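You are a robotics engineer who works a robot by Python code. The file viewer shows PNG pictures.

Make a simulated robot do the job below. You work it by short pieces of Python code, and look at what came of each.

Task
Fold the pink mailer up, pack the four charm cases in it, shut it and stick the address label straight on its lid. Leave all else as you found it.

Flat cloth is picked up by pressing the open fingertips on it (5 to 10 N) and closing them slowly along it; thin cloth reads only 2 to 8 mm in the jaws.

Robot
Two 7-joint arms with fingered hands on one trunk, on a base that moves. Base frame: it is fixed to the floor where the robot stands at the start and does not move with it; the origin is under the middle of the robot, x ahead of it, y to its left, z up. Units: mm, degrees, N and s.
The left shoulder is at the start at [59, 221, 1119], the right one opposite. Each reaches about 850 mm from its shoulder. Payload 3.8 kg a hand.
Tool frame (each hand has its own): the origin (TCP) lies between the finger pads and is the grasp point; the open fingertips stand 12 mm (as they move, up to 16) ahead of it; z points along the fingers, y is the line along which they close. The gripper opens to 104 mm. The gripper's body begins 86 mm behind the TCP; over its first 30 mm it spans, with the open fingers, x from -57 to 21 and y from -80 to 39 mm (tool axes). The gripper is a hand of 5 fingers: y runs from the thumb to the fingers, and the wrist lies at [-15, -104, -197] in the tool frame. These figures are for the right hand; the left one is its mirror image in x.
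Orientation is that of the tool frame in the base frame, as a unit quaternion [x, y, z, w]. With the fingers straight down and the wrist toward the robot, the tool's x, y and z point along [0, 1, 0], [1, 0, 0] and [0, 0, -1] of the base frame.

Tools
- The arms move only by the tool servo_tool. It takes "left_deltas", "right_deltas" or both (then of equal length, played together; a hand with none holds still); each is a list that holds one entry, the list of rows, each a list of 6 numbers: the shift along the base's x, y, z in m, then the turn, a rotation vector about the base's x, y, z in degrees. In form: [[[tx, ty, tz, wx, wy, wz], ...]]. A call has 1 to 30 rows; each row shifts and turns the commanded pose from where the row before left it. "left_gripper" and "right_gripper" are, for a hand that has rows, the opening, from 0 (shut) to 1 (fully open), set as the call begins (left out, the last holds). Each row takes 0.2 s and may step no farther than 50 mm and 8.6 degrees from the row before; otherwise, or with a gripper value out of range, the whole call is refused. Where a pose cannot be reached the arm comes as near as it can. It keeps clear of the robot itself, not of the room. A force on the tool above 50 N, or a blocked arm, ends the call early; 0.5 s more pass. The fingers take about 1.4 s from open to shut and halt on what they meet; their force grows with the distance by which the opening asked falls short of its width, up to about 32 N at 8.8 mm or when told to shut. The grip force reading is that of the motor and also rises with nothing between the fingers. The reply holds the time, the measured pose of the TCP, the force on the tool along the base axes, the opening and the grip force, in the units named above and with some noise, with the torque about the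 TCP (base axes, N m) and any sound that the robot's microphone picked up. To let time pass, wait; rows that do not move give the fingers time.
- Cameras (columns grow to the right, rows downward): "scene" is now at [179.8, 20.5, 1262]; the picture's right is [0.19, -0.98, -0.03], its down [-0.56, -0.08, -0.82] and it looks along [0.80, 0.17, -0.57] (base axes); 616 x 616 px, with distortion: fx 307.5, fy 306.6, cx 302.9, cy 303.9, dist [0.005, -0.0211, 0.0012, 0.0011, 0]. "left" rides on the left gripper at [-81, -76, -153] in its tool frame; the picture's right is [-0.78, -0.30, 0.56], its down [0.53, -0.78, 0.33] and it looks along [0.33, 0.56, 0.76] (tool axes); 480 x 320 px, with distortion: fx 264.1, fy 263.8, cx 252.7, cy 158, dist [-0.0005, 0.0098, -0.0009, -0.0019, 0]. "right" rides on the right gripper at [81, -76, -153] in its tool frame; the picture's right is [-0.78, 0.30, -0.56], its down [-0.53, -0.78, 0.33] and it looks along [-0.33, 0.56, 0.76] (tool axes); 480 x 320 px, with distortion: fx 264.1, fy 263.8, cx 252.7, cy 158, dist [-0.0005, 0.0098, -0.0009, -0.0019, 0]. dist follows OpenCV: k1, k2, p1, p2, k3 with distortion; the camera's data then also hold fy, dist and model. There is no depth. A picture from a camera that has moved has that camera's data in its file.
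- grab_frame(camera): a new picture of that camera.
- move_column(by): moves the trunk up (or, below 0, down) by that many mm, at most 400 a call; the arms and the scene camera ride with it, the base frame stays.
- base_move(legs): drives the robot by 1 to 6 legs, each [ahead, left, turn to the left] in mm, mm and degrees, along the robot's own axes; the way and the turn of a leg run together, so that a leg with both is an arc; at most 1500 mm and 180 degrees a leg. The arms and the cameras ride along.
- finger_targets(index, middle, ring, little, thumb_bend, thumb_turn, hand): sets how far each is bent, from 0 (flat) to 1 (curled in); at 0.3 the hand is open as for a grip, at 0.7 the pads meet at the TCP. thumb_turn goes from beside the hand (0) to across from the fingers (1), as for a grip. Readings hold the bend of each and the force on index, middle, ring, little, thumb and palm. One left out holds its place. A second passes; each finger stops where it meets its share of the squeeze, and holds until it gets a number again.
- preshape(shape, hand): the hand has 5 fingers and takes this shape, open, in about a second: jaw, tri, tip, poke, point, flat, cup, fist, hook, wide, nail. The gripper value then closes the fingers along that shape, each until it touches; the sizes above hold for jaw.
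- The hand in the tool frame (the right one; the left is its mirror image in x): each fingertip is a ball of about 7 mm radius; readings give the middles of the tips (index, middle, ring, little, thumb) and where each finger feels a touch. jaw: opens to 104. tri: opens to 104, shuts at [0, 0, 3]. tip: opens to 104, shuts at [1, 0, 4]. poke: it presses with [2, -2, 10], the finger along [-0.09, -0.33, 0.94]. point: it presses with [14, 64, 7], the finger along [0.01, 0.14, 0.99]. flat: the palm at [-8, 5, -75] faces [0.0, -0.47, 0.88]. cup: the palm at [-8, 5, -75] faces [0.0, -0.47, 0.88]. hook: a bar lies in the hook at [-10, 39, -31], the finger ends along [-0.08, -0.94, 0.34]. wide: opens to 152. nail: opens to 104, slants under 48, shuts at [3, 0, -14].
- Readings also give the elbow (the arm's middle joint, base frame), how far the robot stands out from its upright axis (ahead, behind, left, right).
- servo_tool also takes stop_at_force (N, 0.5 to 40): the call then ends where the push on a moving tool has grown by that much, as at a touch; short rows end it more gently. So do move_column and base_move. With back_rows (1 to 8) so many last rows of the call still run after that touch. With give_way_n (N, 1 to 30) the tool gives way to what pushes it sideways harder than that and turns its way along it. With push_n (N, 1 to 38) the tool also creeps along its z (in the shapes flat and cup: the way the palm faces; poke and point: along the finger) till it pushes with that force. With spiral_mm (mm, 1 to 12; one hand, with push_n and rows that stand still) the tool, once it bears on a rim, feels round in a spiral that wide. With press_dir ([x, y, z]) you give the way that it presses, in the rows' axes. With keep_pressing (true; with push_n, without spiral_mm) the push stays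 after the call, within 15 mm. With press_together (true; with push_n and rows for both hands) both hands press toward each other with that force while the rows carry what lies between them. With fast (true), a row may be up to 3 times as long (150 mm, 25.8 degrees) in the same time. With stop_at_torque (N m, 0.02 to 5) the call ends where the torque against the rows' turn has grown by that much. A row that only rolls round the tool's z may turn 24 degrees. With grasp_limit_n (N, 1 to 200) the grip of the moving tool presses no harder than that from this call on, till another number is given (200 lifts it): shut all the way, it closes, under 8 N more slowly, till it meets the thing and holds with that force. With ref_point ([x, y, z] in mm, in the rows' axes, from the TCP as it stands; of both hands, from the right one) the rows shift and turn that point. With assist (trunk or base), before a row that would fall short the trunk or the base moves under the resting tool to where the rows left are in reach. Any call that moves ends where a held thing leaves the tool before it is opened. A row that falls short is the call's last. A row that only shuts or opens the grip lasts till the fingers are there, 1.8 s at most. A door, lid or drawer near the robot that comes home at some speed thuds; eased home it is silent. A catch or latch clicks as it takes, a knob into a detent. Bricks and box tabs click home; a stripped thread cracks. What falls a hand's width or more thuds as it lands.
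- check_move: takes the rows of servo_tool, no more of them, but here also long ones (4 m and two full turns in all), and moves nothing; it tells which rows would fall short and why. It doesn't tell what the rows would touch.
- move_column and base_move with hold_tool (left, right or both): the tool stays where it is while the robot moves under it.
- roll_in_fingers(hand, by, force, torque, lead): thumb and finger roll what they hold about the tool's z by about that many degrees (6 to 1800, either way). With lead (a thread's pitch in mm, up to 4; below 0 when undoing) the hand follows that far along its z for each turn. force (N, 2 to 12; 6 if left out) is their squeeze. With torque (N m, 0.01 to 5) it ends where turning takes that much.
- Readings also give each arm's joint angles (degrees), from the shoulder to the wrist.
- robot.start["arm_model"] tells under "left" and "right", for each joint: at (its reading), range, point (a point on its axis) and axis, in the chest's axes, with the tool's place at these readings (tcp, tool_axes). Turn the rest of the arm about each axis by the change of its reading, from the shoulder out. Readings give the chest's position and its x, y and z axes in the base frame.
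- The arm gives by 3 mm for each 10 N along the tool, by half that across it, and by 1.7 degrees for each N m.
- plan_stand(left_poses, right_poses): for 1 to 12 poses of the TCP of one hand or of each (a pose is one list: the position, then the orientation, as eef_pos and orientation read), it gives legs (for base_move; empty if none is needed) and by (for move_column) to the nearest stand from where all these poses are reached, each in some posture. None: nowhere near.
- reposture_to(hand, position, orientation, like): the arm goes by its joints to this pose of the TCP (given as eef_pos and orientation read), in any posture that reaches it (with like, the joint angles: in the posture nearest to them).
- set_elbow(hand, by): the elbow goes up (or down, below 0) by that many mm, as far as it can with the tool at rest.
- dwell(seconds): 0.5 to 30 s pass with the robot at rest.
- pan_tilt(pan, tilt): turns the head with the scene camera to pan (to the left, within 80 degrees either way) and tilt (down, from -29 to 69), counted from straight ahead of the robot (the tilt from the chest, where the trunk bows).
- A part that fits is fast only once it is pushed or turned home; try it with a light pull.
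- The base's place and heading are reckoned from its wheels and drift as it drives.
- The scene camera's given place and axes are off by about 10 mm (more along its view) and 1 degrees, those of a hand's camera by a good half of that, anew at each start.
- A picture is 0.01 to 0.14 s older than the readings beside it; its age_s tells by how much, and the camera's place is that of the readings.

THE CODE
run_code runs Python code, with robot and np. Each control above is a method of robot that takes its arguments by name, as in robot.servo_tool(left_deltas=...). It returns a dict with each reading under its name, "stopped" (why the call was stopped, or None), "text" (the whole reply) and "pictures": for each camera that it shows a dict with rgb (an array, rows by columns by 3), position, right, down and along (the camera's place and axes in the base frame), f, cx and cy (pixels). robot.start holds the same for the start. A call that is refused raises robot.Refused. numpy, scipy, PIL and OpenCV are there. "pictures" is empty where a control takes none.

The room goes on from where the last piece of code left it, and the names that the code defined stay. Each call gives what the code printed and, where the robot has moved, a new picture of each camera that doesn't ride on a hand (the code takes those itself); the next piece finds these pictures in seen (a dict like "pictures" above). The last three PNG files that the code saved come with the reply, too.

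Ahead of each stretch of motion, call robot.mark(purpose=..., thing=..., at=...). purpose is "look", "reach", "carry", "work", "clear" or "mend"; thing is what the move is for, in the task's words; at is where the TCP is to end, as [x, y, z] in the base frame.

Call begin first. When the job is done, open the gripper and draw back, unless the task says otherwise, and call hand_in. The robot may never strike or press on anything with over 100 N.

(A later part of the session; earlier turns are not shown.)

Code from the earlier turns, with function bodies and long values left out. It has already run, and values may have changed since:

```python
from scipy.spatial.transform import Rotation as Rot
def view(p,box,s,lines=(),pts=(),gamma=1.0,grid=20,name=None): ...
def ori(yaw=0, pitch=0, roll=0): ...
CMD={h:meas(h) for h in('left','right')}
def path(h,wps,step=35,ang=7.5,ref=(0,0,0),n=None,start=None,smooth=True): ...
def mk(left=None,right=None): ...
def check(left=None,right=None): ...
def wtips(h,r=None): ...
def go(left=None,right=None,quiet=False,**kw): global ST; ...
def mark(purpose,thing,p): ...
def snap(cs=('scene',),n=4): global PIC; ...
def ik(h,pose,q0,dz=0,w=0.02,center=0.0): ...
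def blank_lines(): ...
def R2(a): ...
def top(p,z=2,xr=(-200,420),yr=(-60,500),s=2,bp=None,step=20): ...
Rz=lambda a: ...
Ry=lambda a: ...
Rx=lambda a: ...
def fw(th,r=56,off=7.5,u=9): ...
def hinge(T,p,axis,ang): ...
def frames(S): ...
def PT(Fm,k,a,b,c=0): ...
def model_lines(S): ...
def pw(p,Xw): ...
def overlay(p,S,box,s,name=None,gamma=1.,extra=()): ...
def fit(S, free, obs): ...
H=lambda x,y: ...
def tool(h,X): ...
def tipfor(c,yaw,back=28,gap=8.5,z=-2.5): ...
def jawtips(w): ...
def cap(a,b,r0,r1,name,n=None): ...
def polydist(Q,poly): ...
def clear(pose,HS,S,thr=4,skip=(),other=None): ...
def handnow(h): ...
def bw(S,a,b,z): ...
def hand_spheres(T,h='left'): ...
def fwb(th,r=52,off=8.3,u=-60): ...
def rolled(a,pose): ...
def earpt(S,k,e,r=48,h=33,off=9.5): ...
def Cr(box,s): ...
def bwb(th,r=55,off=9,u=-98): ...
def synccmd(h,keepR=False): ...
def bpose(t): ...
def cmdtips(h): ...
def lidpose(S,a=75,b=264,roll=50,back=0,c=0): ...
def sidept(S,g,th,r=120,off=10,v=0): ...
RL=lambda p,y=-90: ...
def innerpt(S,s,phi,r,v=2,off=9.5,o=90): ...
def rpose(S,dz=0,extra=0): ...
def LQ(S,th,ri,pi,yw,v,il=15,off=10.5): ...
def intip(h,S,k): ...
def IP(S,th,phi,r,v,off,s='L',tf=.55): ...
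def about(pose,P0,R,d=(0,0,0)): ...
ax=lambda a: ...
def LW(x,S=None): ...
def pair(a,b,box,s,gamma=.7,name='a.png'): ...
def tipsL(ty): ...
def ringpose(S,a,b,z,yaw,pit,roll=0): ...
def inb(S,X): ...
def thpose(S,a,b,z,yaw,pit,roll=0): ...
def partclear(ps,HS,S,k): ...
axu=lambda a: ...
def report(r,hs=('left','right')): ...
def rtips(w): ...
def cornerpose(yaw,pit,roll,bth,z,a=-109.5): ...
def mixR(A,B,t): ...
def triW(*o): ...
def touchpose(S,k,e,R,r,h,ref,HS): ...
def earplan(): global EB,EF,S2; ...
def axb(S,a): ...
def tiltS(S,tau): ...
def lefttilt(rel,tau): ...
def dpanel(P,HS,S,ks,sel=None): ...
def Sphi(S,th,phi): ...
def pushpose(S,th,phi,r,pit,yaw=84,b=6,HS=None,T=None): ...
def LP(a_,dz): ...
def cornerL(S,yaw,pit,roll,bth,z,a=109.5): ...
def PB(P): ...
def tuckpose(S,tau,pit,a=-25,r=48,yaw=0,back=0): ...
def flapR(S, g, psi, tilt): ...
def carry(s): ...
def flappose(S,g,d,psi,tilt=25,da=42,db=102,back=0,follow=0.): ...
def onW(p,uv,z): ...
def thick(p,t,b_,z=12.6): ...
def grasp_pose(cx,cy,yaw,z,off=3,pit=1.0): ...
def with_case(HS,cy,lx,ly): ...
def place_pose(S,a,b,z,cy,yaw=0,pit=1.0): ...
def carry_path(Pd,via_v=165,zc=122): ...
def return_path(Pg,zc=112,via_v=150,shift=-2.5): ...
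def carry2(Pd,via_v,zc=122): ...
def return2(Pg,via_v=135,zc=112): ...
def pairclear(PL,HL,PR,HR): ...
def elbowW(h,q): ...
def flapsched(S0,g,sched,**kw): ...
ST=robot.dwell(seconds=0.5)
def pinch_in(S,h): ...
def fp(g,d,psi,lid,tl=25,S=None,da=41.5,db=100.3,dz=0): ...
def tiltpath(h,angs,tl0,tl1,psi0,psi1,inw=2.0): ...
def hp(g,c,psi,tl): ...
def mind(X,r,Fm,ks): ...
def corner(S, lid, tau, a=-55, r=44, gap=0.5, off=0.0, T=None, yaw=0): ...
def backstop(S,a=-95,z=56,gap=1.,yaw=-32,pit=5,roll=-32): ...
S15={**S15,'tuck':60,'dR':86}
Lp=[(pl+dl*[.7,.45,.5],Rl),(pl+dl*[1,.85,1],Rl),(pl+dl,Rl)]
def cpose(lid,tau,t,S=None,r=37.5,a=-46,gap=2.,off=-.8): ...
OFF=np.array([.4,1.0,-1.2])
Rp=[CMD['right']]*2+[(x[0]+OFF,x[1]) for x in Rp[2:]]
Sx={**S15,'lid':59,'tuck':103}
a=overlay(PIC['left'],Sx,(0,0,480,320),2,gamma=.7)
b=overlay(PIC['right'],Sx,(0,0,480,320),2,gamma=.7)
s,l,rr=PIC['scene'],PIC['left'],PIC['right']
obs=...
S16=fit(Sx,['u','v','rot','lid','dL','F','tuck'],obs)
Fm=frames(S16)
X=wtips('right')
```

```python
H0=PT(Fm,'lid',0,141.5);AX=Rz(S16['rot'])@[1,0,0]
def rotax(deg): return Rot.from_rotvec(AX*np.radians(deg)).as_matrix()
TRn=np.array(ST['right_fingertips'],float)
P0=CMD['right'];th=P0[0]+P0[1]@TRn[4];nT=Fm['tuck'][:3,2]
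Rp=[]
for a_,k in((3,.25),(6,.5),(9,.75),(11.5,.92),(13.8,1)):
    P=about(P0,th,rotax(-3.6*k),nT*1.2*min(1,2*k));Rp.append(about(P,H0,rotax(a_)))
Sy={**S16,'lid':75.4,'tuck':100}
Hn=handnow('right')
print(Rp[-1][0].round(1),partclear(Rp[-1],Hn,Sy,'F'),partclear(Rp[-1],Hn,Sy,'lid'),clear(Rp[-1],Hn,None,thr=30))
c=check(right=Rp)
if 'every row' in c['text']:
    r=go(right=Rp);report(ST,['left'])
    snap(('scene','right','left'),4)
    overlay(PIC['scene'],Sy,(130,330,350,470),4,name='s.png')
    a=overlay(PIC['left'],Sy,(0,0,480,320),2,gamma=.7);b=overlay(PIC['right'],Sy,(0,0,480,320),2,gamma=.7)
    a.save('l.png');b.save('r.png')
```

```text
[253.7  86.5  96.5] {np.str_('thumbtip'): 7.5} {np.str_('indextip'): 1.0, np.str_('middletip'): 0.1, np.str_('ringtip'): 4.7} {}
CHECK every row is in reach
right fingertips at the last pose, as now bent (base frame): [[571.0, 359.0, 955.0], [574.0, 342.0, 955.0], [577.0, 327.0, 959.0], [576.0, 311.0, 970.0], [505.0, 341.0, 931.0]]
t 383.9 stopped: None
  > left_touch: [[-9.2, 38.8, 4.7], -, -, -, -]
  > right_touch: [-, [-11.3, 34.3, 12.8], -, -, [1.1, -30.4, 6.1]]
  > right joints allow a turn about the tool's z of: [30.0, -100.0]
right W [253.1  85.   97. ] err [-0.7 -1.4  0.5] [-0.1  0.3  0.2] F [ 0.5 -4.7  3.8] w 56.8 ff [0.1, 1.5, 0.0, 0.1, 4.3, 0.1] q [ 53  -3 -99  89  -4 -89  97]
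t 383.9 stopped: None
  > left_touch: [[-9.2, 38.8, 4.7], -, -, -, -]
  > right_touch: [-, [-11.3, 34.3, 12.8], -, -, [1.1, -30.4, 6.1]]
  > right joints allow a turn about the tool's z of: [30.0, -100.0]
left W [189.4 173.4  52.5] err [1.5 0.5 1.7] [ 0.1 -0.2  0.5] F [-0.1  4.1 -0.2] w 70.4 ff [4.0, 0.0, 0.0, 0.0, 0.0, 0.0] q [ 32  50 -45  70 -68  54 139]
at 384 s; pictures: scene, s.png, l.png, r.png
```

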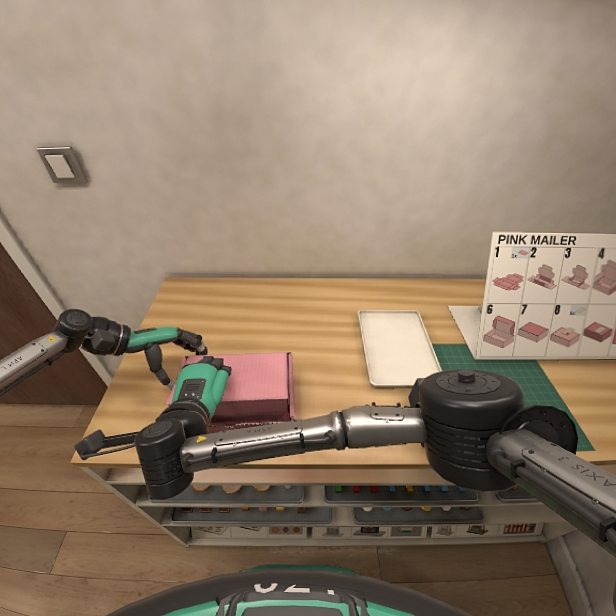

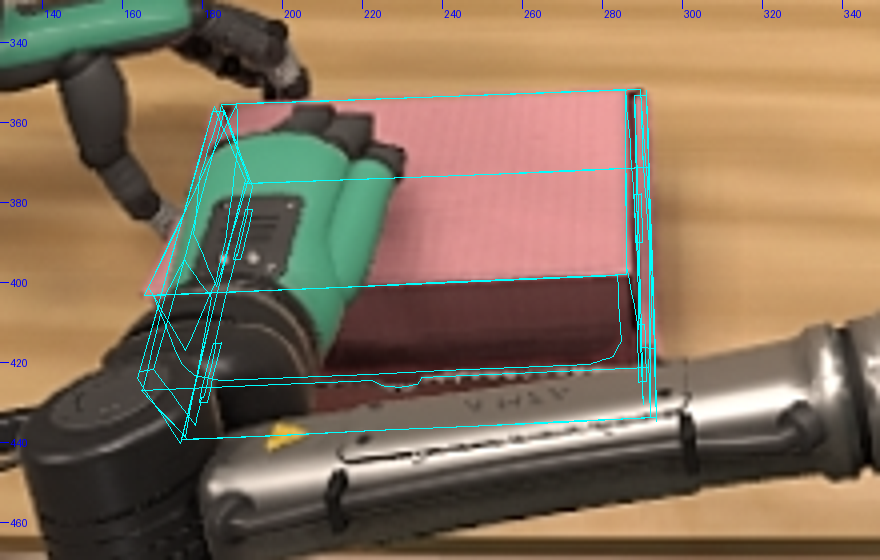

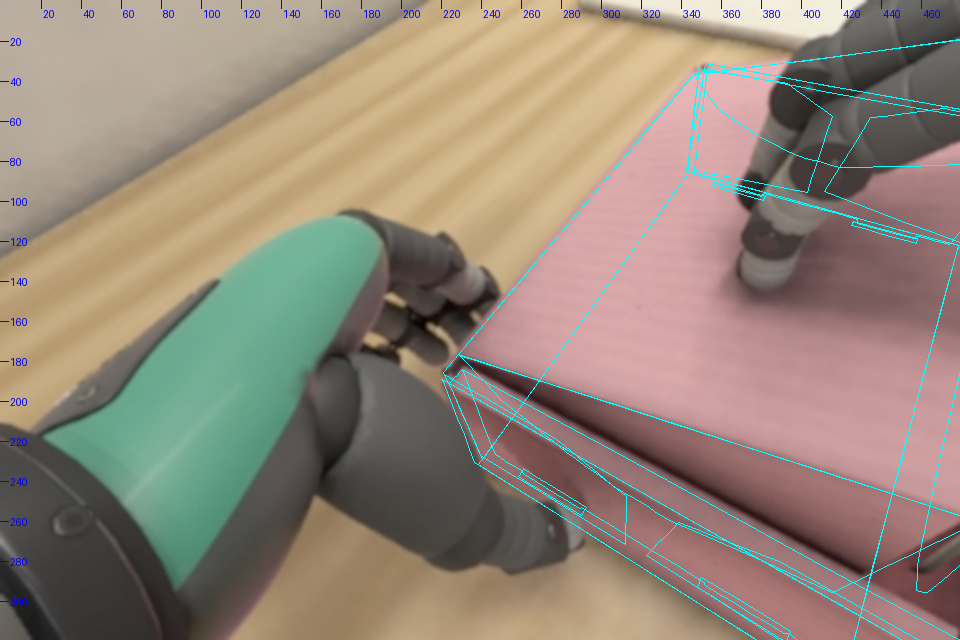

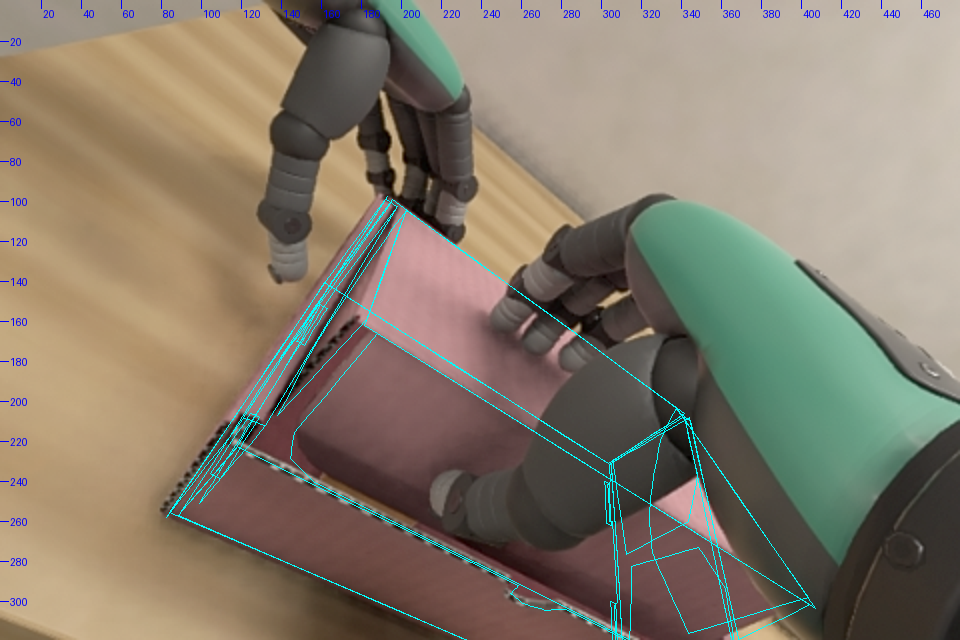

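```python
TRn=np.array(ST['right_fingertips'],float);P0=CMD['right'];fc=P0[0]+P0[1]@TRn[1]
TL=frames(Sy)['lid'];q0=(fc-TL[:3,3])@TL[:3,:3];print(q0.round(1))
z_=Rz(-S16['rot'])@P0[1][:,2];pit0=np.degrees(np.arctan2(z_[1],-z_[2]));print(pit0)
Rp=[]
for lid,pit,ds in((77,22.5,-.5),(79.5,18.5,-1),(82,14.5,-2),(85,10,-3),(88,5.5,-3.5),(90.5,2,-4),(92.5,-1,-4),(93.7,-2.5,-4)):
    S={**S16,'lid':lid,'tuck':90};X=PT(frames(S),'lid',q0[0],q0[1]+ds,q0[2]);R=ori(S16['rot'],pit,0);P=(X-R@TRn[1],R);Rp.append(P)
    print(lid,inb(S,P[0]+R@TRn[4]).round(1),partclear(P,Hn,S,'F'),partclear(P,Hn,S,'tuck'),pairclear(CMD['left'],handnow('left'),P,Hn))
c=check(right=Rp)
```

```text
[-36.3 226.7  -8.3]
19.905429193249656
77 [[-46.7 -67.7  74.1]] {np.str_('thumb'): 11.2, np.str_('thumbtip'): 4.5} {np.str_('thumb'): 6.0, np.str_('thumbtip'): -6.3} (85.7, 'indextip', 'indextip')
79.5 [[-46.7 -70.2  75.1]] {np.str_('thumbtip'): 3.5} {np.str_('thumb'): 8.8, np.str_('thumbtip'): -6.5} (84.7, 'indextip', 'indextip')
82 [[-46.7 -71.8  76.2]] {np.str_('thumbtip'): 3.0} {np.str_('thumb'): 10.0, np.str_('thumbtip'): -3.7} (83.2, 'indextip', 'indextip')
85 [[-46.7 -73.1  77.3]] {np.str_('thumbtip'): 3.1} {np.str_('thumb'): 10.6, np.str_('thumbtip'): -1.4} (81.0, 'thumbtip', 'indextip')
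88 [[-46.7 -74.2  78.6]] {np.str_('thumbtip'): 3.5} {np.str_('thumbtip'): 0.3} (79.1, 'thumbtip', 'indextip')
90.5 [[-46.7 -74.6  79.4]] {np.str_('thumbtip'): 4.1} {np.str_('thumbtip'): 1.4} (77.3, 'camera', 'camera')
92.5 [[-46.7 -75.   80.3]] {np.str_('thumbtip'): 4.8} {np.str_('thumbtip'): 5.3} (70.3, 'camera', 'camera')
93.7 [[-46.7 -75.1  80.4]] {np.str_('thumbtip'): 4.9} {np.str_('thumbtip'): 7.8} (66.7, 'camera', 'camera')
CHECK every row is in reach
right fingertips at the last pose, as now bent (base frame): [[569.0, 359.0, 929.0], [571.0, 343.0, 928.0], [576.0, 326.0, 932.0], [580.0, 312.0, 944.0], [500.0, 341.0, 932.0]]
at 384 s; pictures: scene
```

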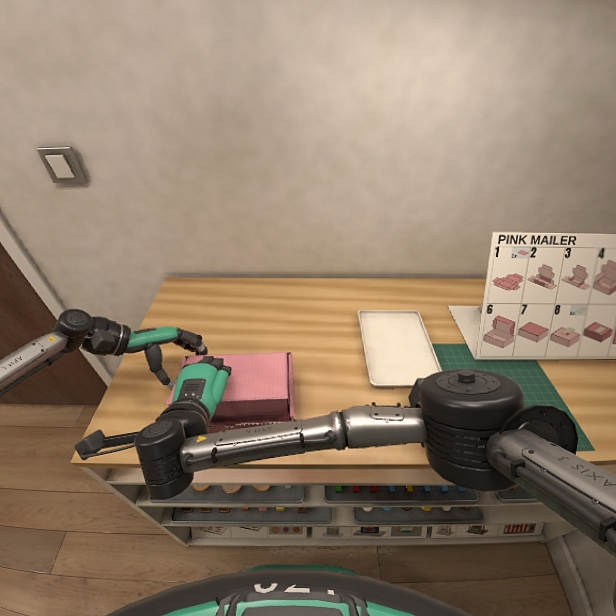

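```python
Rp=[]
for lid,pit,ds in((77,17,0),(79.5,13,-.5),(82,9,-1),(85,4.5,-1.5),(88,.5,-2),(90.5,-3,-2),(92.5,-5.5,-2),(93.7,-7,-2)):
    S={**S16,'lid':lid,'tuck':90};X=PT(frames(S),'lid',q0[0],q0[1]+ds,q0[2]);R=ori(S16['rot'],pit,0);P=(X-R@TRn[1],R);Rp.append(P)
    print(lid,inb(S,P[0]+R@TRn[4]).round(1),partclear(P,Hn,S,'F'),pairclear(CMD['left'],handnow('left'),P,Hn))
c=check(right=Rp)
if 'every row' in c['text']:
    mark('work','lid of the pink mailer',Rp[-1][0])
    r=go(right=Rp);report(ST,['left'])
    snap(('scene','right','left'),4)
    Sy={**S16,'lid':93.5,'tuck':86}
    overlay(PIC['scene'],Sy,(130,330,350,470),4,name='s.png')
    a=view(PIC['left'],(0,0,480,320),2,gamma=.8);b=view(PIC['right'],(0,0,480,320),2,gamma=.8)
    a.save('l.png');b.save('r.png')
```

```text
77 [[-46.7 -70.4  80.7]] {np.str_('thumbtip'): 7.2} (86.1, 'index', 'index')
79.5 [[-46.7 -72.5  81.9]] {np.str_('thumbtip'): 7.1} (85.1, 'index', 'index')
82 [[-46.7 -74.1  83.1]] {np.str_('thumbtip'): 7.6} (83.5, 'thumbtip', 'indextip')
85 [[-46.7 -75.4  84.3]] {np.str_('thumbtip'): 8.4} (81.5, 'thumbtip', 'indextip')
88 [[-46.7 -76.   84.9]] {np.str_('thumbtip'): 8.9} (75.9, 'camera', 'camera')
90.5 [[-46.7 -76.5  85.7]] {np.str_('thumbtip'): 9.5} (67.9, 'camera', 'camera')
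92.5 [[-46.7 -76.6  85.9]] {np.str_('thumbtip'): 9.7} (62.0, 'camera', 'camera')
93.7 [[-46.7 -76.5  86. ]] {np.str_('thumbtip'): 9.8} (58.3, 'camera', 'camera')
CHECK every row is in reach
right fingertips at the last pose, as now bent (base frame): [[567.0, 358.0, 929.0], [569.0, 343.0, 928.0], [574.0, 326.0, 932.0], [579.0, 312.0, 944.0], [498.0, 341.0, 938.0]]
t 386.0 stopped: None
  > left_touch: [[-10.4, 35.6, 5.7], -, -, -, -]
  > right_touch: [[10.3, 35.0, 10.8], [-7.9, 33.9, 11.8], -, -, -]
  > right joints allow a turn about the tool's z of: [30.0, -130.0]
right W [254.   80.3  88.8] err [ 0.3 -1.6  2.2] [ 0.5  0.3 -0.2] F [ 0.5 -2.1  4.5] w 54.6 ff [3.4, 0.9, 0.1, 0.1, 0.1, 0.0] q [ 54  -4 -86  82  23 -86  82]
t 386.0 stopped: None
  > left_touch: [[-10.4, 35.6, 5.7], -, -, -, -]
  > right_touch: [[10.3, 35.0, 10.8], [-7.9, 33.9, 11.8], -, -, -]
  > right joints allow a turn about the tool's z of: [30.0, -130.0]
left W [188.4 171.7  52.9] err [ 0.5 -1.2  2.1] [-0.1 -0.2  0.2] F [-0.2 -0.3  0.2] w 69.8 ff [0.5, 0.1, 0.0, 0.1, 0.0, 0.0] q [ 31  50 -45  70 -68  54 139]
at 386 s; pictures: scene, s.png, l.png, r.png
```

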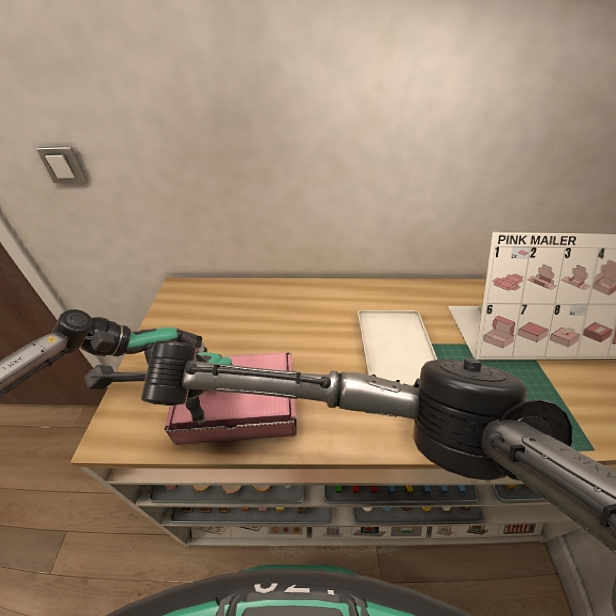

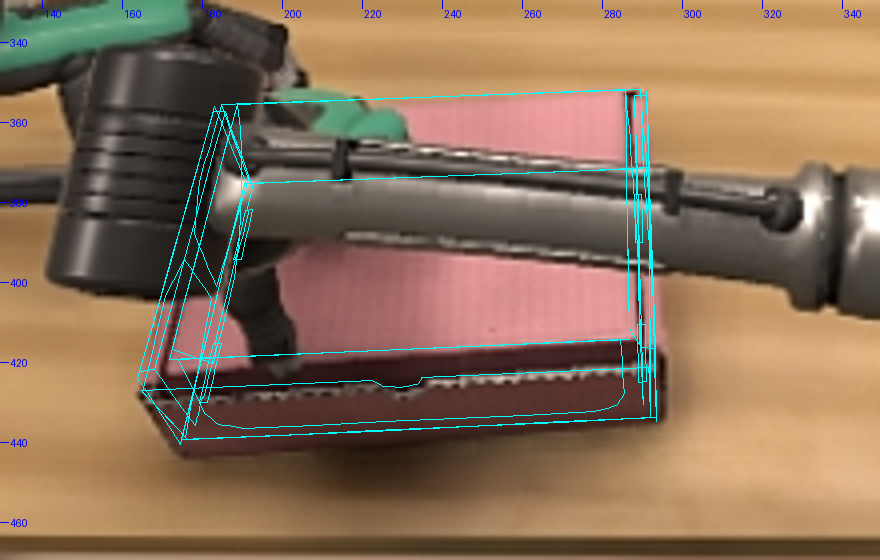

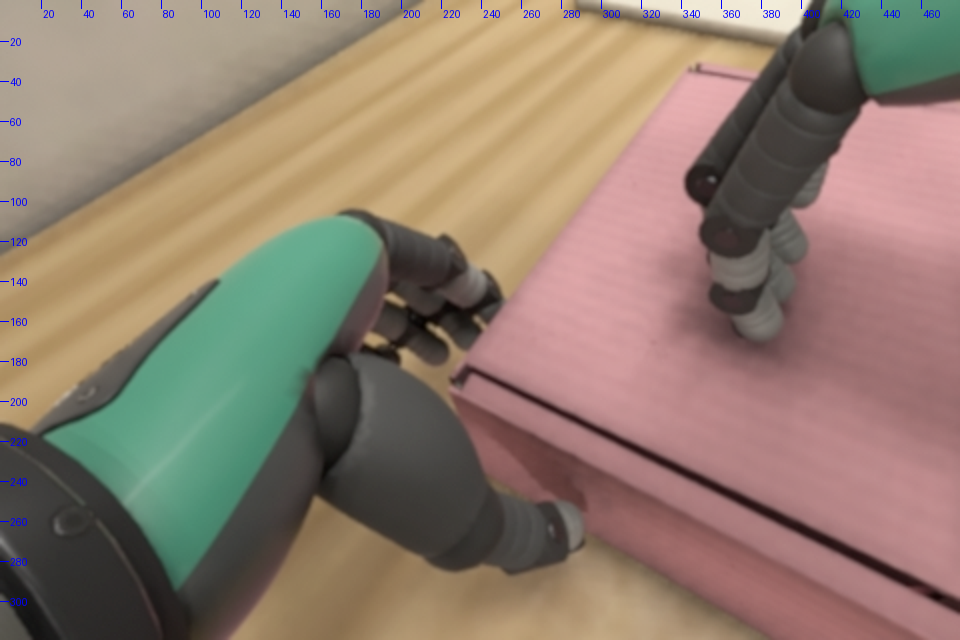

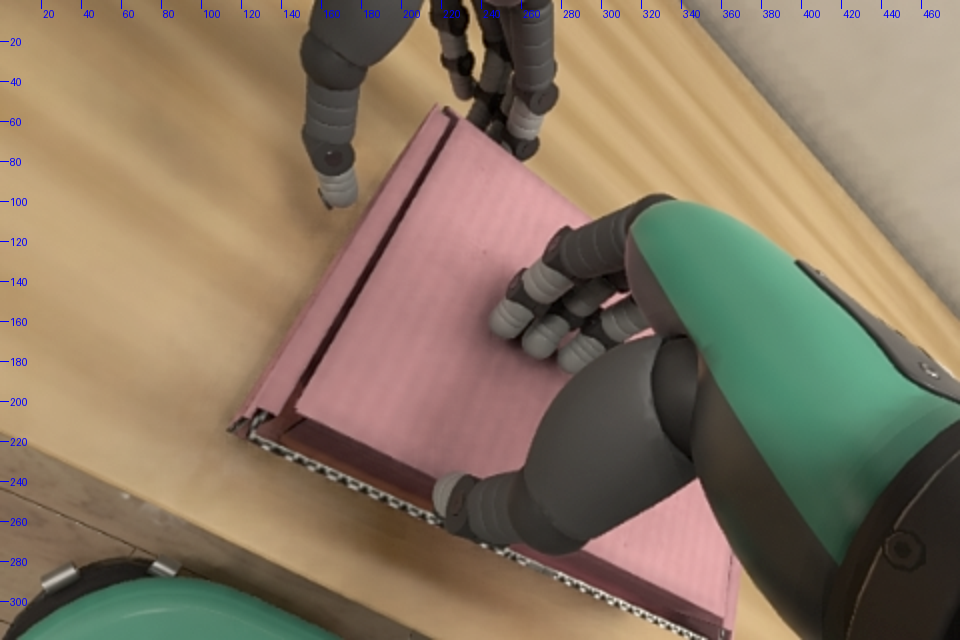

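```python
p,R=CMD['right']
r=go(right=[(p+[0,0,-1.5*i],R) for i in range(1,5)],stop_at_force=5)
report(ST,['left']);print(ST.get('heard'))
synccmd('right',True)
snap(('scene','right','left'),4)
a=view(PIC['left'],(0,0,480,320),2,gamma=.8);b=view(PIC['right'],(0,0,480,320),2,gamma=.8)
a.save('l.png');b.save('r.png');print(wtips('right').round(1))
```

```text
NEW {'stopped in row 4 (right hand)': "the force on the tool changed by as much as was asked; the commanded pose now lies on the row's line, as far along as the tool got"}
t 387.3 stopped: stopped in row 4 (right hand): the force on the tool changed by as much as was asked; the commanded pose now lies on the row's line, as far along as the tool got
  > right_touch: [[10.5, 39.3, 12.8], -, -, -, -]
  > right joints allow a turn about the tool's z of: [30.0, -130.0]
  > stopped in row 4 (right hand): the force on the tool changed by as much as was asked; the commanded pose now lies on the row's line, as far along as the tool got
right W [253.5  81.3  84.9] err [-0.1 -0.7  4.3] [ 0.4  0.4 -0. ] F [ 0.5 -0.4  2.9] w 56.5 ff [2.7, 0.0, 0.0, 0.1, 0.1, 0.1] q [ 54  -4 -86  81  23 -86  82]
  NEW {'stopped in row 4 (right hand)': "the force on the tool changed by as much as was asked; the commanded pose now lies on the row's line, as far along as the tool got"}
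t 387.3 stopped: stopped in row 4 (right hand): the force on the tool changed by as much as was asked; the commanded pose now lies on the row's line, as far along as the tool got
  > right_touch: [[10.5, 39.3, 12.8], -, -, -, -]
  > right joints allow a turn about the tool's z of: [30.0, -130.0]
  > stopped in row 4 (right hand): the force on the tool changed by as much as was asked; the commanded pose now lies on the row's line, as far along as the tool got
left W [188.4 171.8  52.9] err [ 0.5 -1.1  2.1] [-0.1 -0.2  0.2] F [-0.9 -0.7  0.4] w 70.1 ff [0.0, 0.0, 0.0, 0.0, 0.0, 0.1] q [ 31  50 -45  70 -68  54 139]
None
right cmd-meas [0.2 0.8 0.5] resid 0.8
[[245.5 116.7  76.7]
 [262.7 116.2  76.3]
 [278.4 117.8  81.3]
 [293.9 121.4  92.5]
 [255.4  45.5  85.8]]
at 387 s; pictures: scene, l.png, r.png
```

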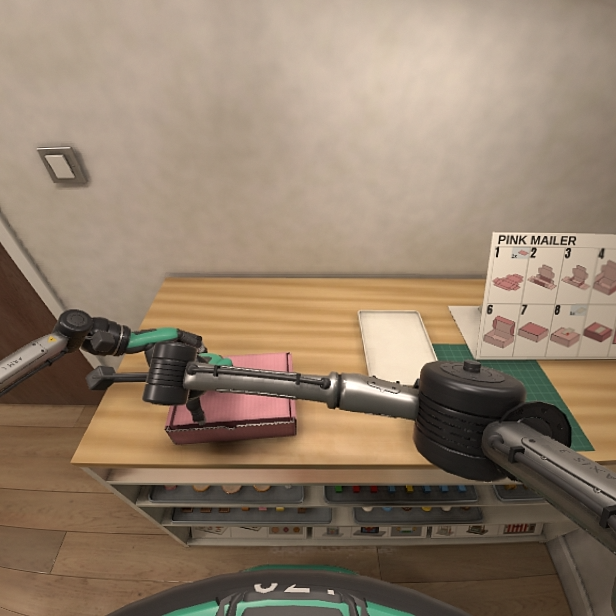

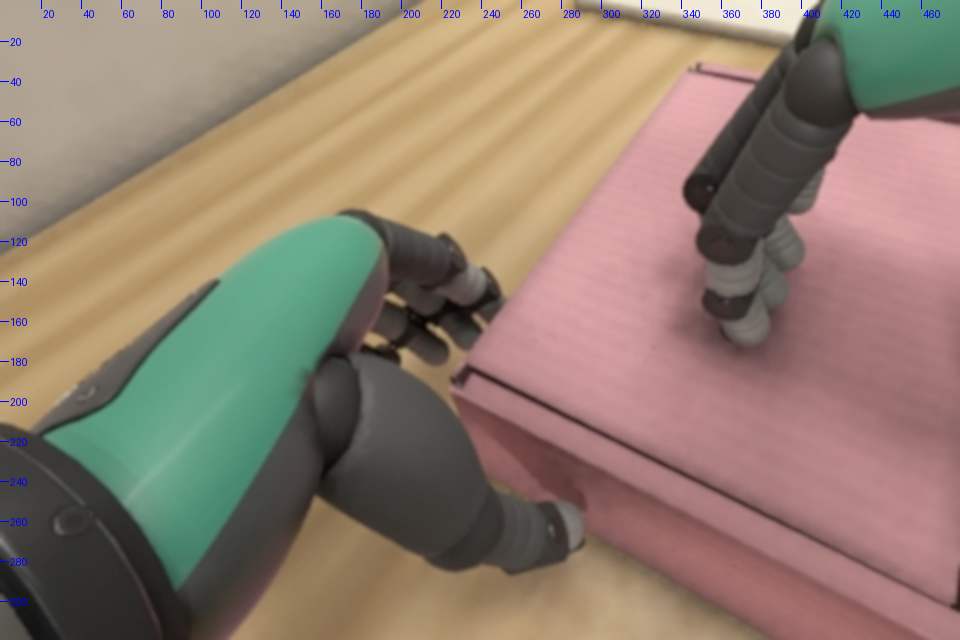

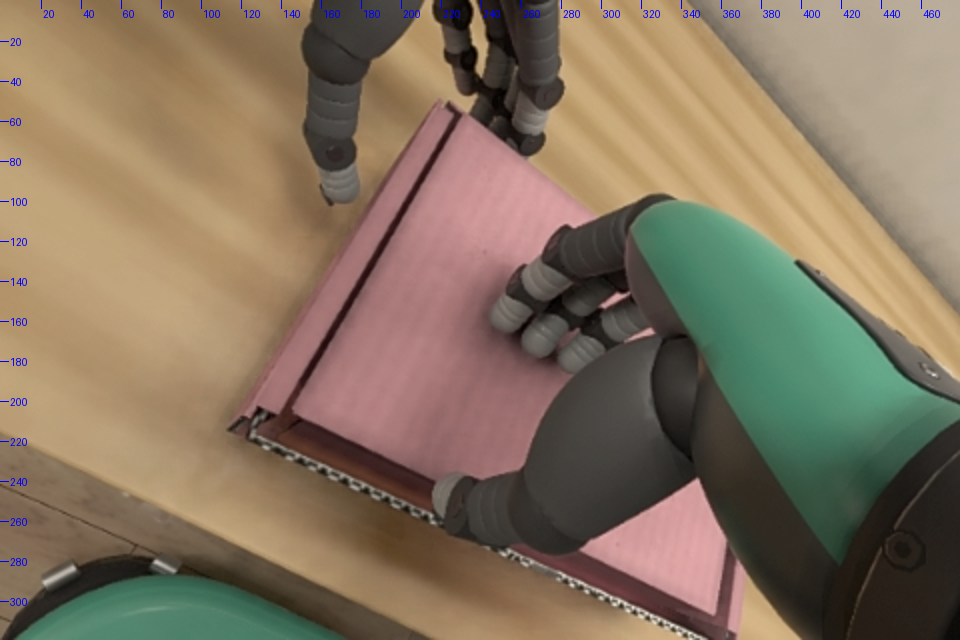

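```python
def tryp(h,wps,lab=''):
    r=robot.check_move(**mk(**{h:wps}));print(lab,r['text'].split('\n')[0][:330])
p,R=CMD['right']
up=(p+[30,-10,70],ori(3,15,0))
for yaw in(0,25,45):
  for pit in(90,75):
    Rg=ori(yaw,pit,0);g=(np.array([718,12,74.]),Rg)
    wps=[up,(np.array([520,20,160.]),ori(yaw/2,45,0)),(g[0]+[-10,-50,15],Rg),g]
    tryp('right',wps,f'pick yaw{yaw} pit{pit}')
    Rp_=Rz(3)@Rx(-22)@Rg
    tryp('right',wps+[(g[0]+[0,-10,50],Rg),(np.array([500,40,140.]),Rp_),(np.array([300,78,108.]),Rp_)],'    place')
print(ST['stands out'],ST['trunk travel left (down, up)'])
```

```text
pick yaw0 pit90 every row is in reach
    place every row is in reach
pick yaw0 pit75 every row is in reach
    place every row is in reach
pick yaw25 pit90 every row is in reach
    place every row is in reach
pick yaw25 pit75 every row is in reach
    place every row is in reach
pick yaw45 pit90 right hand would fall short: row 3, 4 (row 3: joint 6, 7 at its end (1 is at the shoulder); short by 15.0 mm and 4.0 degrees; another posture of the arm reaches the last pose; with assist the robot looks for a place from which the rows are in reach)
    place right hand would fall short: row 3, 4, 5, 6 (row 3: joint 6, 7 at its end (1 is at the shoulder); short by 15.0 mm and 4.0 degrees; another posture of the arm reaches the last pose; with assist the robot looks for a place from which the rows are in reach)
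pick yaw45 pit75 right hand would fall short: row 4 (row 4: joint 3, 7 at its end (1 is at the shoulder); short by 46.0 mm and 0.0 degrees; another posture of the arm reaches the last pose; with assist the robot looks for a place from which the rows are in reach)
    place right hand would fall short: row 4, 5, 6 (row 4: joint 3, 7 at its end (1 is at the shoulder); short by 46.0 mm and 0.0 degrees; another posture of the arm reaches the last pose; with assist the robot looks for a place from which the rows are in reach)
[555.0, 361.0, 500.0, 330.0] [-401.0, 56.0]
at 387 s; pictures: scene
```

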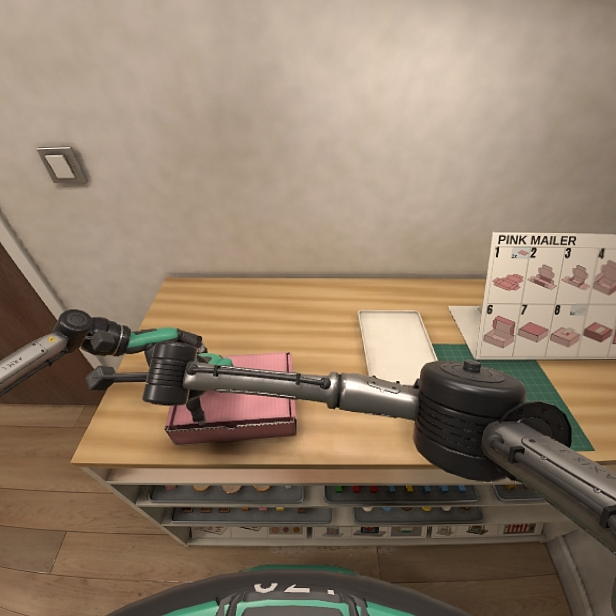

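```python
L0=PIC['left']['rgb'].copy()
p,R=CMD['right']
mark('clear','lid of the pink mailer',p+[0,0,13])
r=go(right=[(p+[0,0,3],R),(p+[0,0,7],R),(p+[1,0,13],R)])
snap(('scene','right','left'),4)
a=view(PIC['left'],(0,0,480,320),2,gamma=.8);b=view(PIC['right'],(0,0,480,320),2,gamma=.8)
a.save('l.png');b.save('r.png')
```

```text
t 388.4 stopped: None
  > right joints allow a turn about the tool's z of: [30.0, -130.0]
right W [255.6  82.1  97.6] err [ 0.9 -0.  -0.8] [-0.2 -0.2  0. ] F [ 0.2 -0.9  0.3] w 56.6 ff [0.0, 0.0, 0.0, 0.0, 0.1, 0.1] q [ 56  -4 -86  83  25 -87  83]
at 388 s; pictures: scene, l.png, r.png
```

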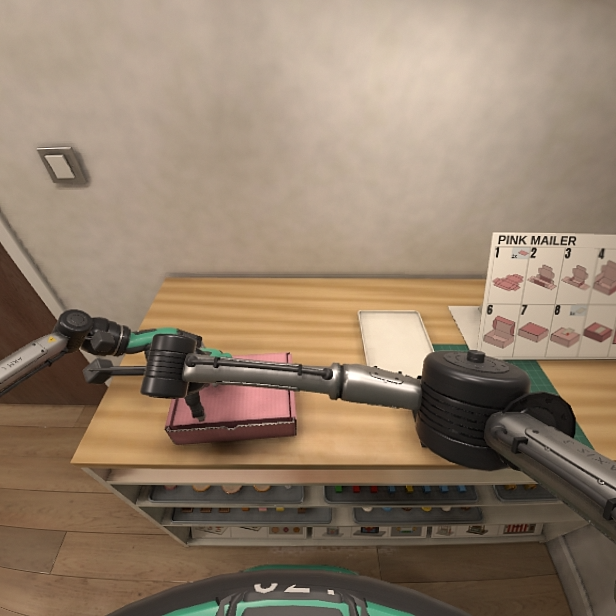

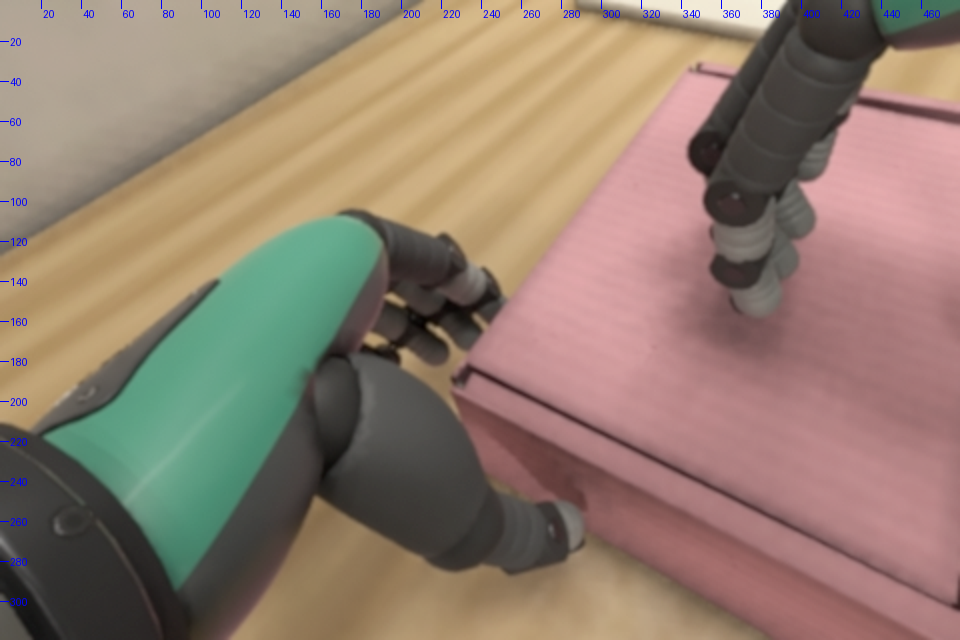

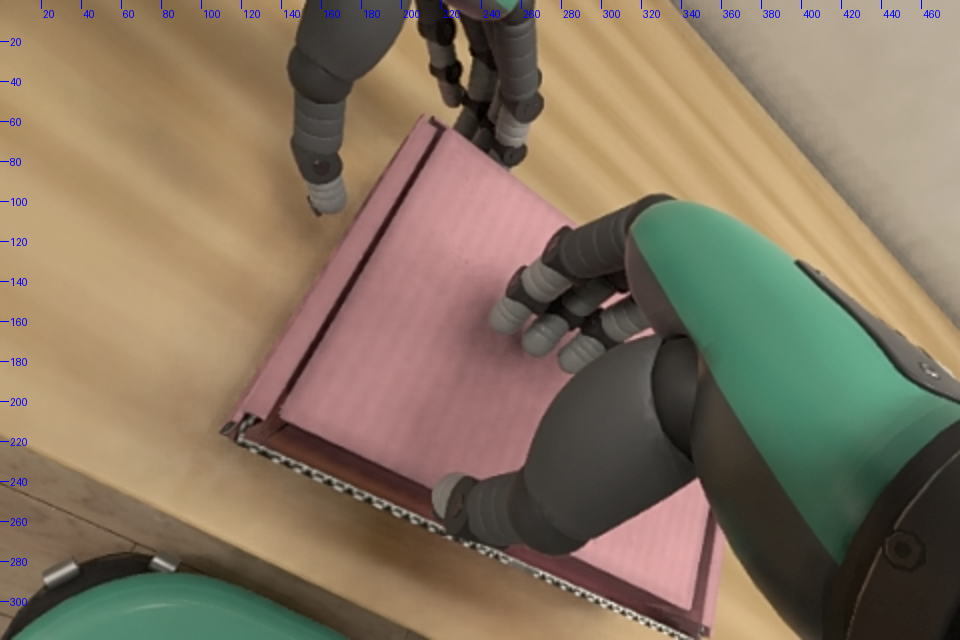

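```python
S17={**S16,'v':120.5,'rot':3.7,'lid':95,'tuck':86,'dL':88,'dR':88}
overlay(PIC['right'],S17,(80,40,400,320),3,gamma=.7,name='r.png')
pl,Rl=CMD['left']
for yaw in(-45,-60,-75,-90):
    Rw=ori(3.7+yaw,0,0)
    tryp('left',[(pl+[-12,12,10],Rl),(pl+[-12,14,70],mixR(Rl,Rw,.5)),(np.array([190,185,135.]),Rw)],f'yaw{yaw}')
    q,e=ik('left',(np.array([292,172,82.]),Rw),np.array(ST['left_joint angles']),center=2.);print(q.round(),round(e,1))
p,R=CMD['right']
Rg=ori(0,88,0);preG=(np.array([716,-42,78.]),Rg)
Rp=path('right',[(p+[14,-4,30],ori(3,-3,0)),(np.array([390,45,158.]),ori(2,22,0)),(np.array([560,-15,150.]),ori(1,56,0)),(np.array([680,-46,104.]),ori(0,81,0)),preG],step=[24,42,42,40,24],ang=8)
Hn=handnow('right')
print(len(Rp),[(i,clear(x,Hn,S17,thr=20)) for i,x in enumerate(Rp) if clear(x,Hn,S17,thr=20)],clear(preG,hand_spheres(jawtips(104),'right'),S17,thr=30))
check(right=Rp)
```

```text
yaw-45 every row is in reach
[  17.   32.  -28.  101. -136.   64.  168.] 0.1
yaw-60 every row is in reach
[  33.   44.  -47.   96. -114.   55.  156.] 0.0
yaw-75 every row is in reach
[ 43.  45. -59.  89. -96.  55. 136.] 0.0
yaw-90 every row is in reach
[ 48.  42. -62.  81. -87.  63. 117.] 0.0
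14 [] {}
CHECK every row is in reach
right fingertips at the last pose, as now bent (base frame): [[475.0, -121.0, 963.0], [477.0, -138.0, 963.0], [475.0, -155.0, 963.0], [465.0, -171.0, 965.0], [472.0, -128.0, 892.0]]
at 388 s; pictures: scene, r.png
```

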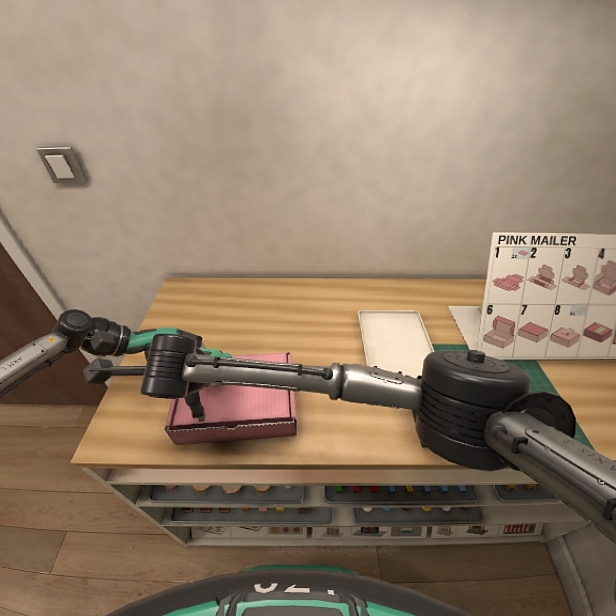

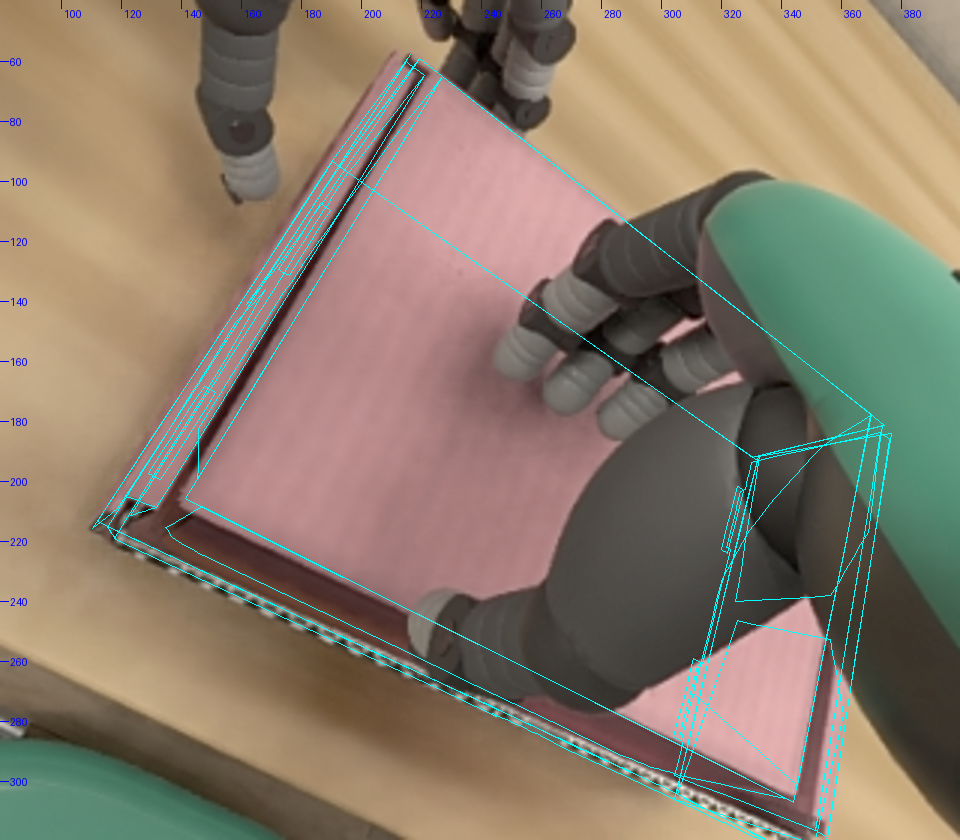

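```python
Rw=ori(3.7-88,0,0);HLn=handnow('left')
Lp=[(pl+[-4,6,2],Rl),(pl+[-10,13,8],Rl)]
Lp+=path('left',[(pl+[-17,17,45],mixR(Rl,Rw,.3)),(np.array([176,188,125.]),mixR(Rl,Rw,.7)),(np.array([190,180,140.]),Rw)],n=10,start=Lp[-1])
print([(i,clear(x,HLn,S17,thr=12)) for i,x in enumerate(Lp) if clear(x,HLn,S17,thr=12)])
print([pairclear(Lp[min(i,len(Lp)-1)],HLn,x,Hn)[0] for i,x in enumerate(Rp)])
c=check(left=Lp,right=Rp)
if 'every row' in c['text']:
    mark('reach','address label',np.array([718,10,74.]))
    r=go(left=Lp,right=Rp,left_gripper=36/104)
    ST=robot.preshape(shape='tri',hand='right');report(ST,['right']);print(ST['right_fingertips'])
    snap(('scene','right','left'),4)
    a=view(PIC['left'],(0,0,480,320),2,gamma=.9);b=view(PIC['right'],(0,0,480,320),2,gamma=.9)
    a.save('l.png');b.save('r.png');view(PIC['scene'],(140,330,540,480),3,name='s.png')
```

```text
[(0, {'B': ('indextip', 9.1), 'oL': ('thumbtip', 11.7)})]
[90.1, 124.5, 159.5, 197.9, 232.6, 267.9, 304.6, 341.0, 375.7, 410.5, 442.5, 466.0, 488.4, 504.0]
CHECK every row is in reach
left fingertips at the last pose, as now bent (base frame): [[625.0, 379.0, 987.0], [642.0, 383.0, 987.0], [658.0, 386.0, 990.0], [673.0, 389.0, 1004.0], [612.0, 463.0, 988.0]]
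right fingertips at the last pose, as now bent (base frame): [[475.0, -121.0, 963.0], [477.0, -138.0, 963.0], [475.0, -155.0, 963.0], [465.0, -171.0, 965.0], [472.0, -128.0, 892.0]]
t 391.7 stopped: None
  > left joints allow a turn about the tool's z of: [300.0, -40.0]
  > right joints allow a turn about the tool's z of: [30.0, -310.0]
left W [190.3 179.2 140.9] err [ 0.3 -0.8  0.9] [-0.2  0.   0.1] F [ 0.  -0.5  0.1] w 35.3 ff [0.1, 0.1, 0.1, 0.1, 0.0, 0.0] q [ 47  52 -50  82 -82  74 112]
right W [715.2 -42.1  77.7] err [-0.8 -0.1 -0.3] [-0.1  0.4 -0. ] F [-0.7  0.4  0.4] w 56.6 ff [0.0, 0.0, 0.0, 0.0, 0.0, 0.0] q [   6   53  -89   81 -105 -115  149]
t 392.6 stopped: None
right W [714.9 -42.1  77.6] err [-1.1 -0.1 -0.4] [-0.3  0.4 -0.5] F [-0.5 -0.4  0.6] w 98.4 ff [0.1, 0.1, 0.0, 0.0, 0.0, 0.0] q [   6   53  -89   82 -105 -115  148]
[[10.0, 57.0, 4.5], [-9.0, 57.6, 3.4], [-25.1, -8.1, -52.2], [-36.8, -8.7, -56.9], [0.0, -57.2, 1.6]]
at 393 s; pictures: scene, l.png, r.png, s.png
```

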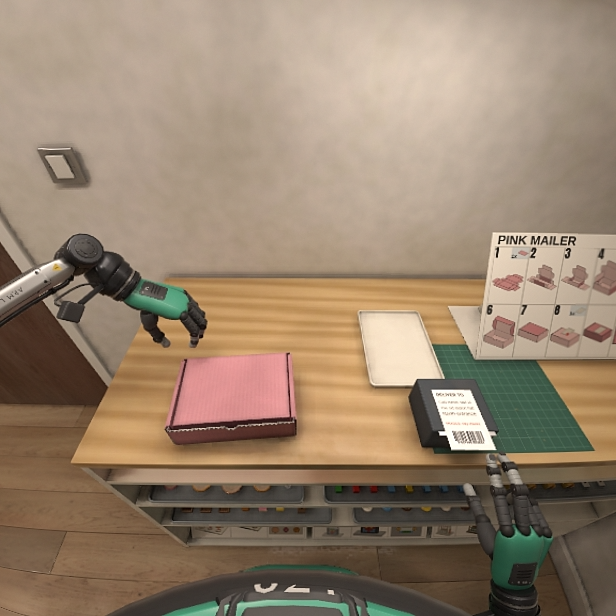

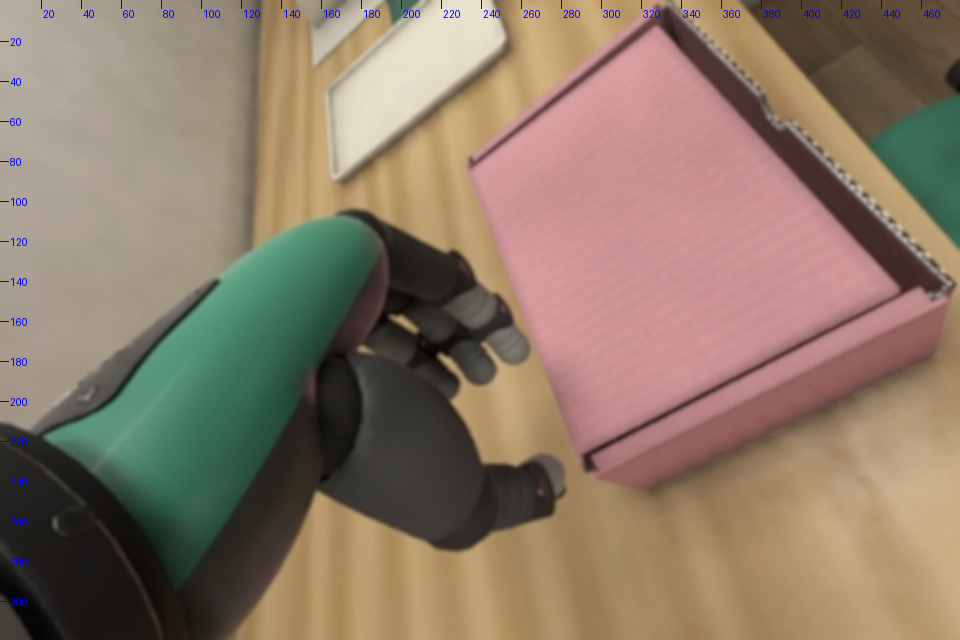

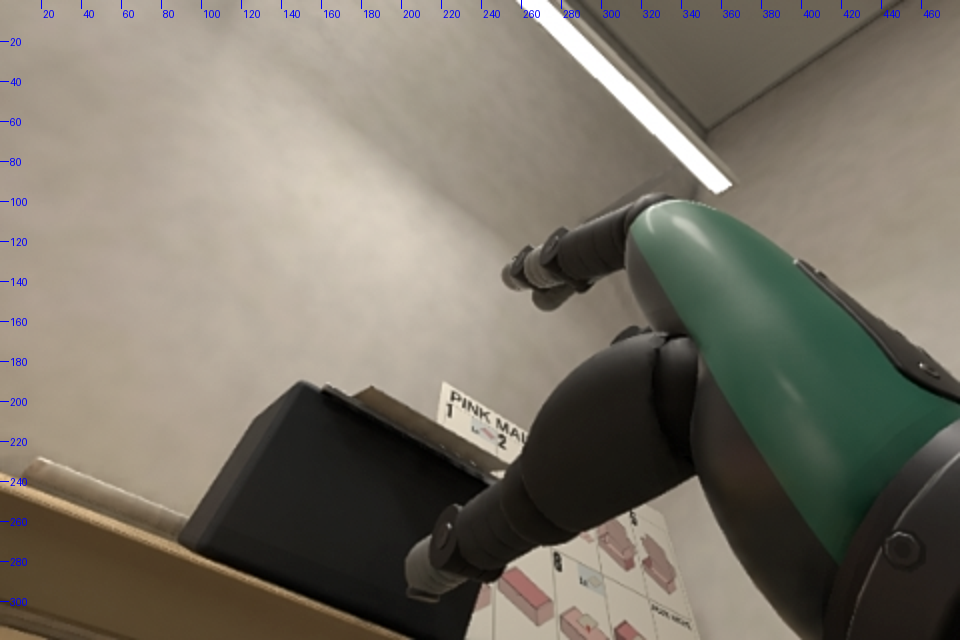

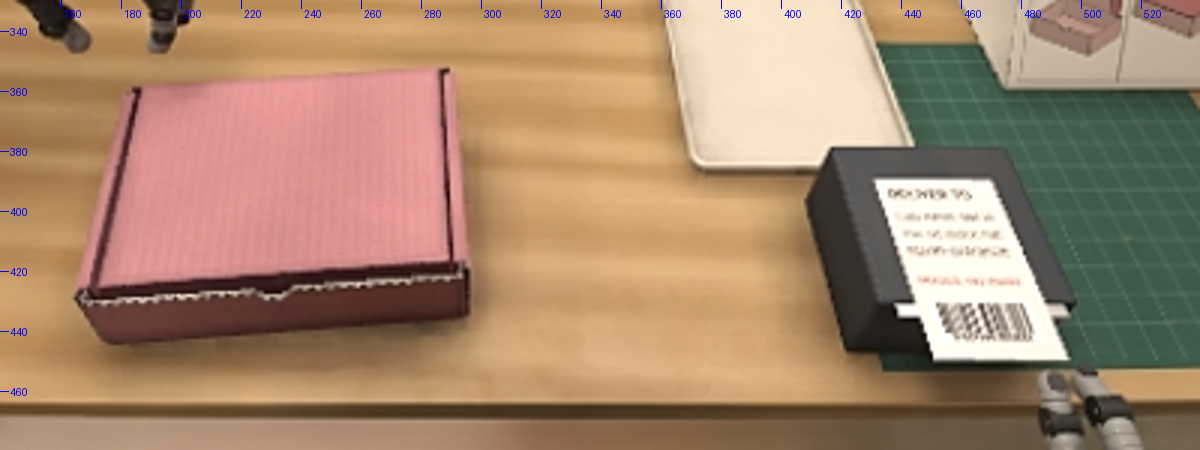

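```python
view(PIC['right'],(135,175,275,255),8,grid=10,gamma=.55,name='r.png')
view(PIC['scene'],(420,380,510,458),10,grid=10,name='s.png')
rr=PIC['right'];s=PIC['scene']
for X in((681,3.2,73.8),(758,2.8,73.8),(681,31,73.8),(662,30,73)):print(X,pw(rr,np.array(X,float))[0].round(1),pw(s,np.array(X,float))[0].round(1))
```

```text
(681, 3.2, 73.8) [182.9 193. ] [449.1 447.9]
(758, 2.8, 73.8) [258.2 235.2] [494.  447.9]
(681, 31, 73.8) [171.9 199.1] [443.6 431.7]
(662, 30, 73) [151.9 188.9] [432.9 432.5]
at 393 s; pictures: r.png, s.png
```

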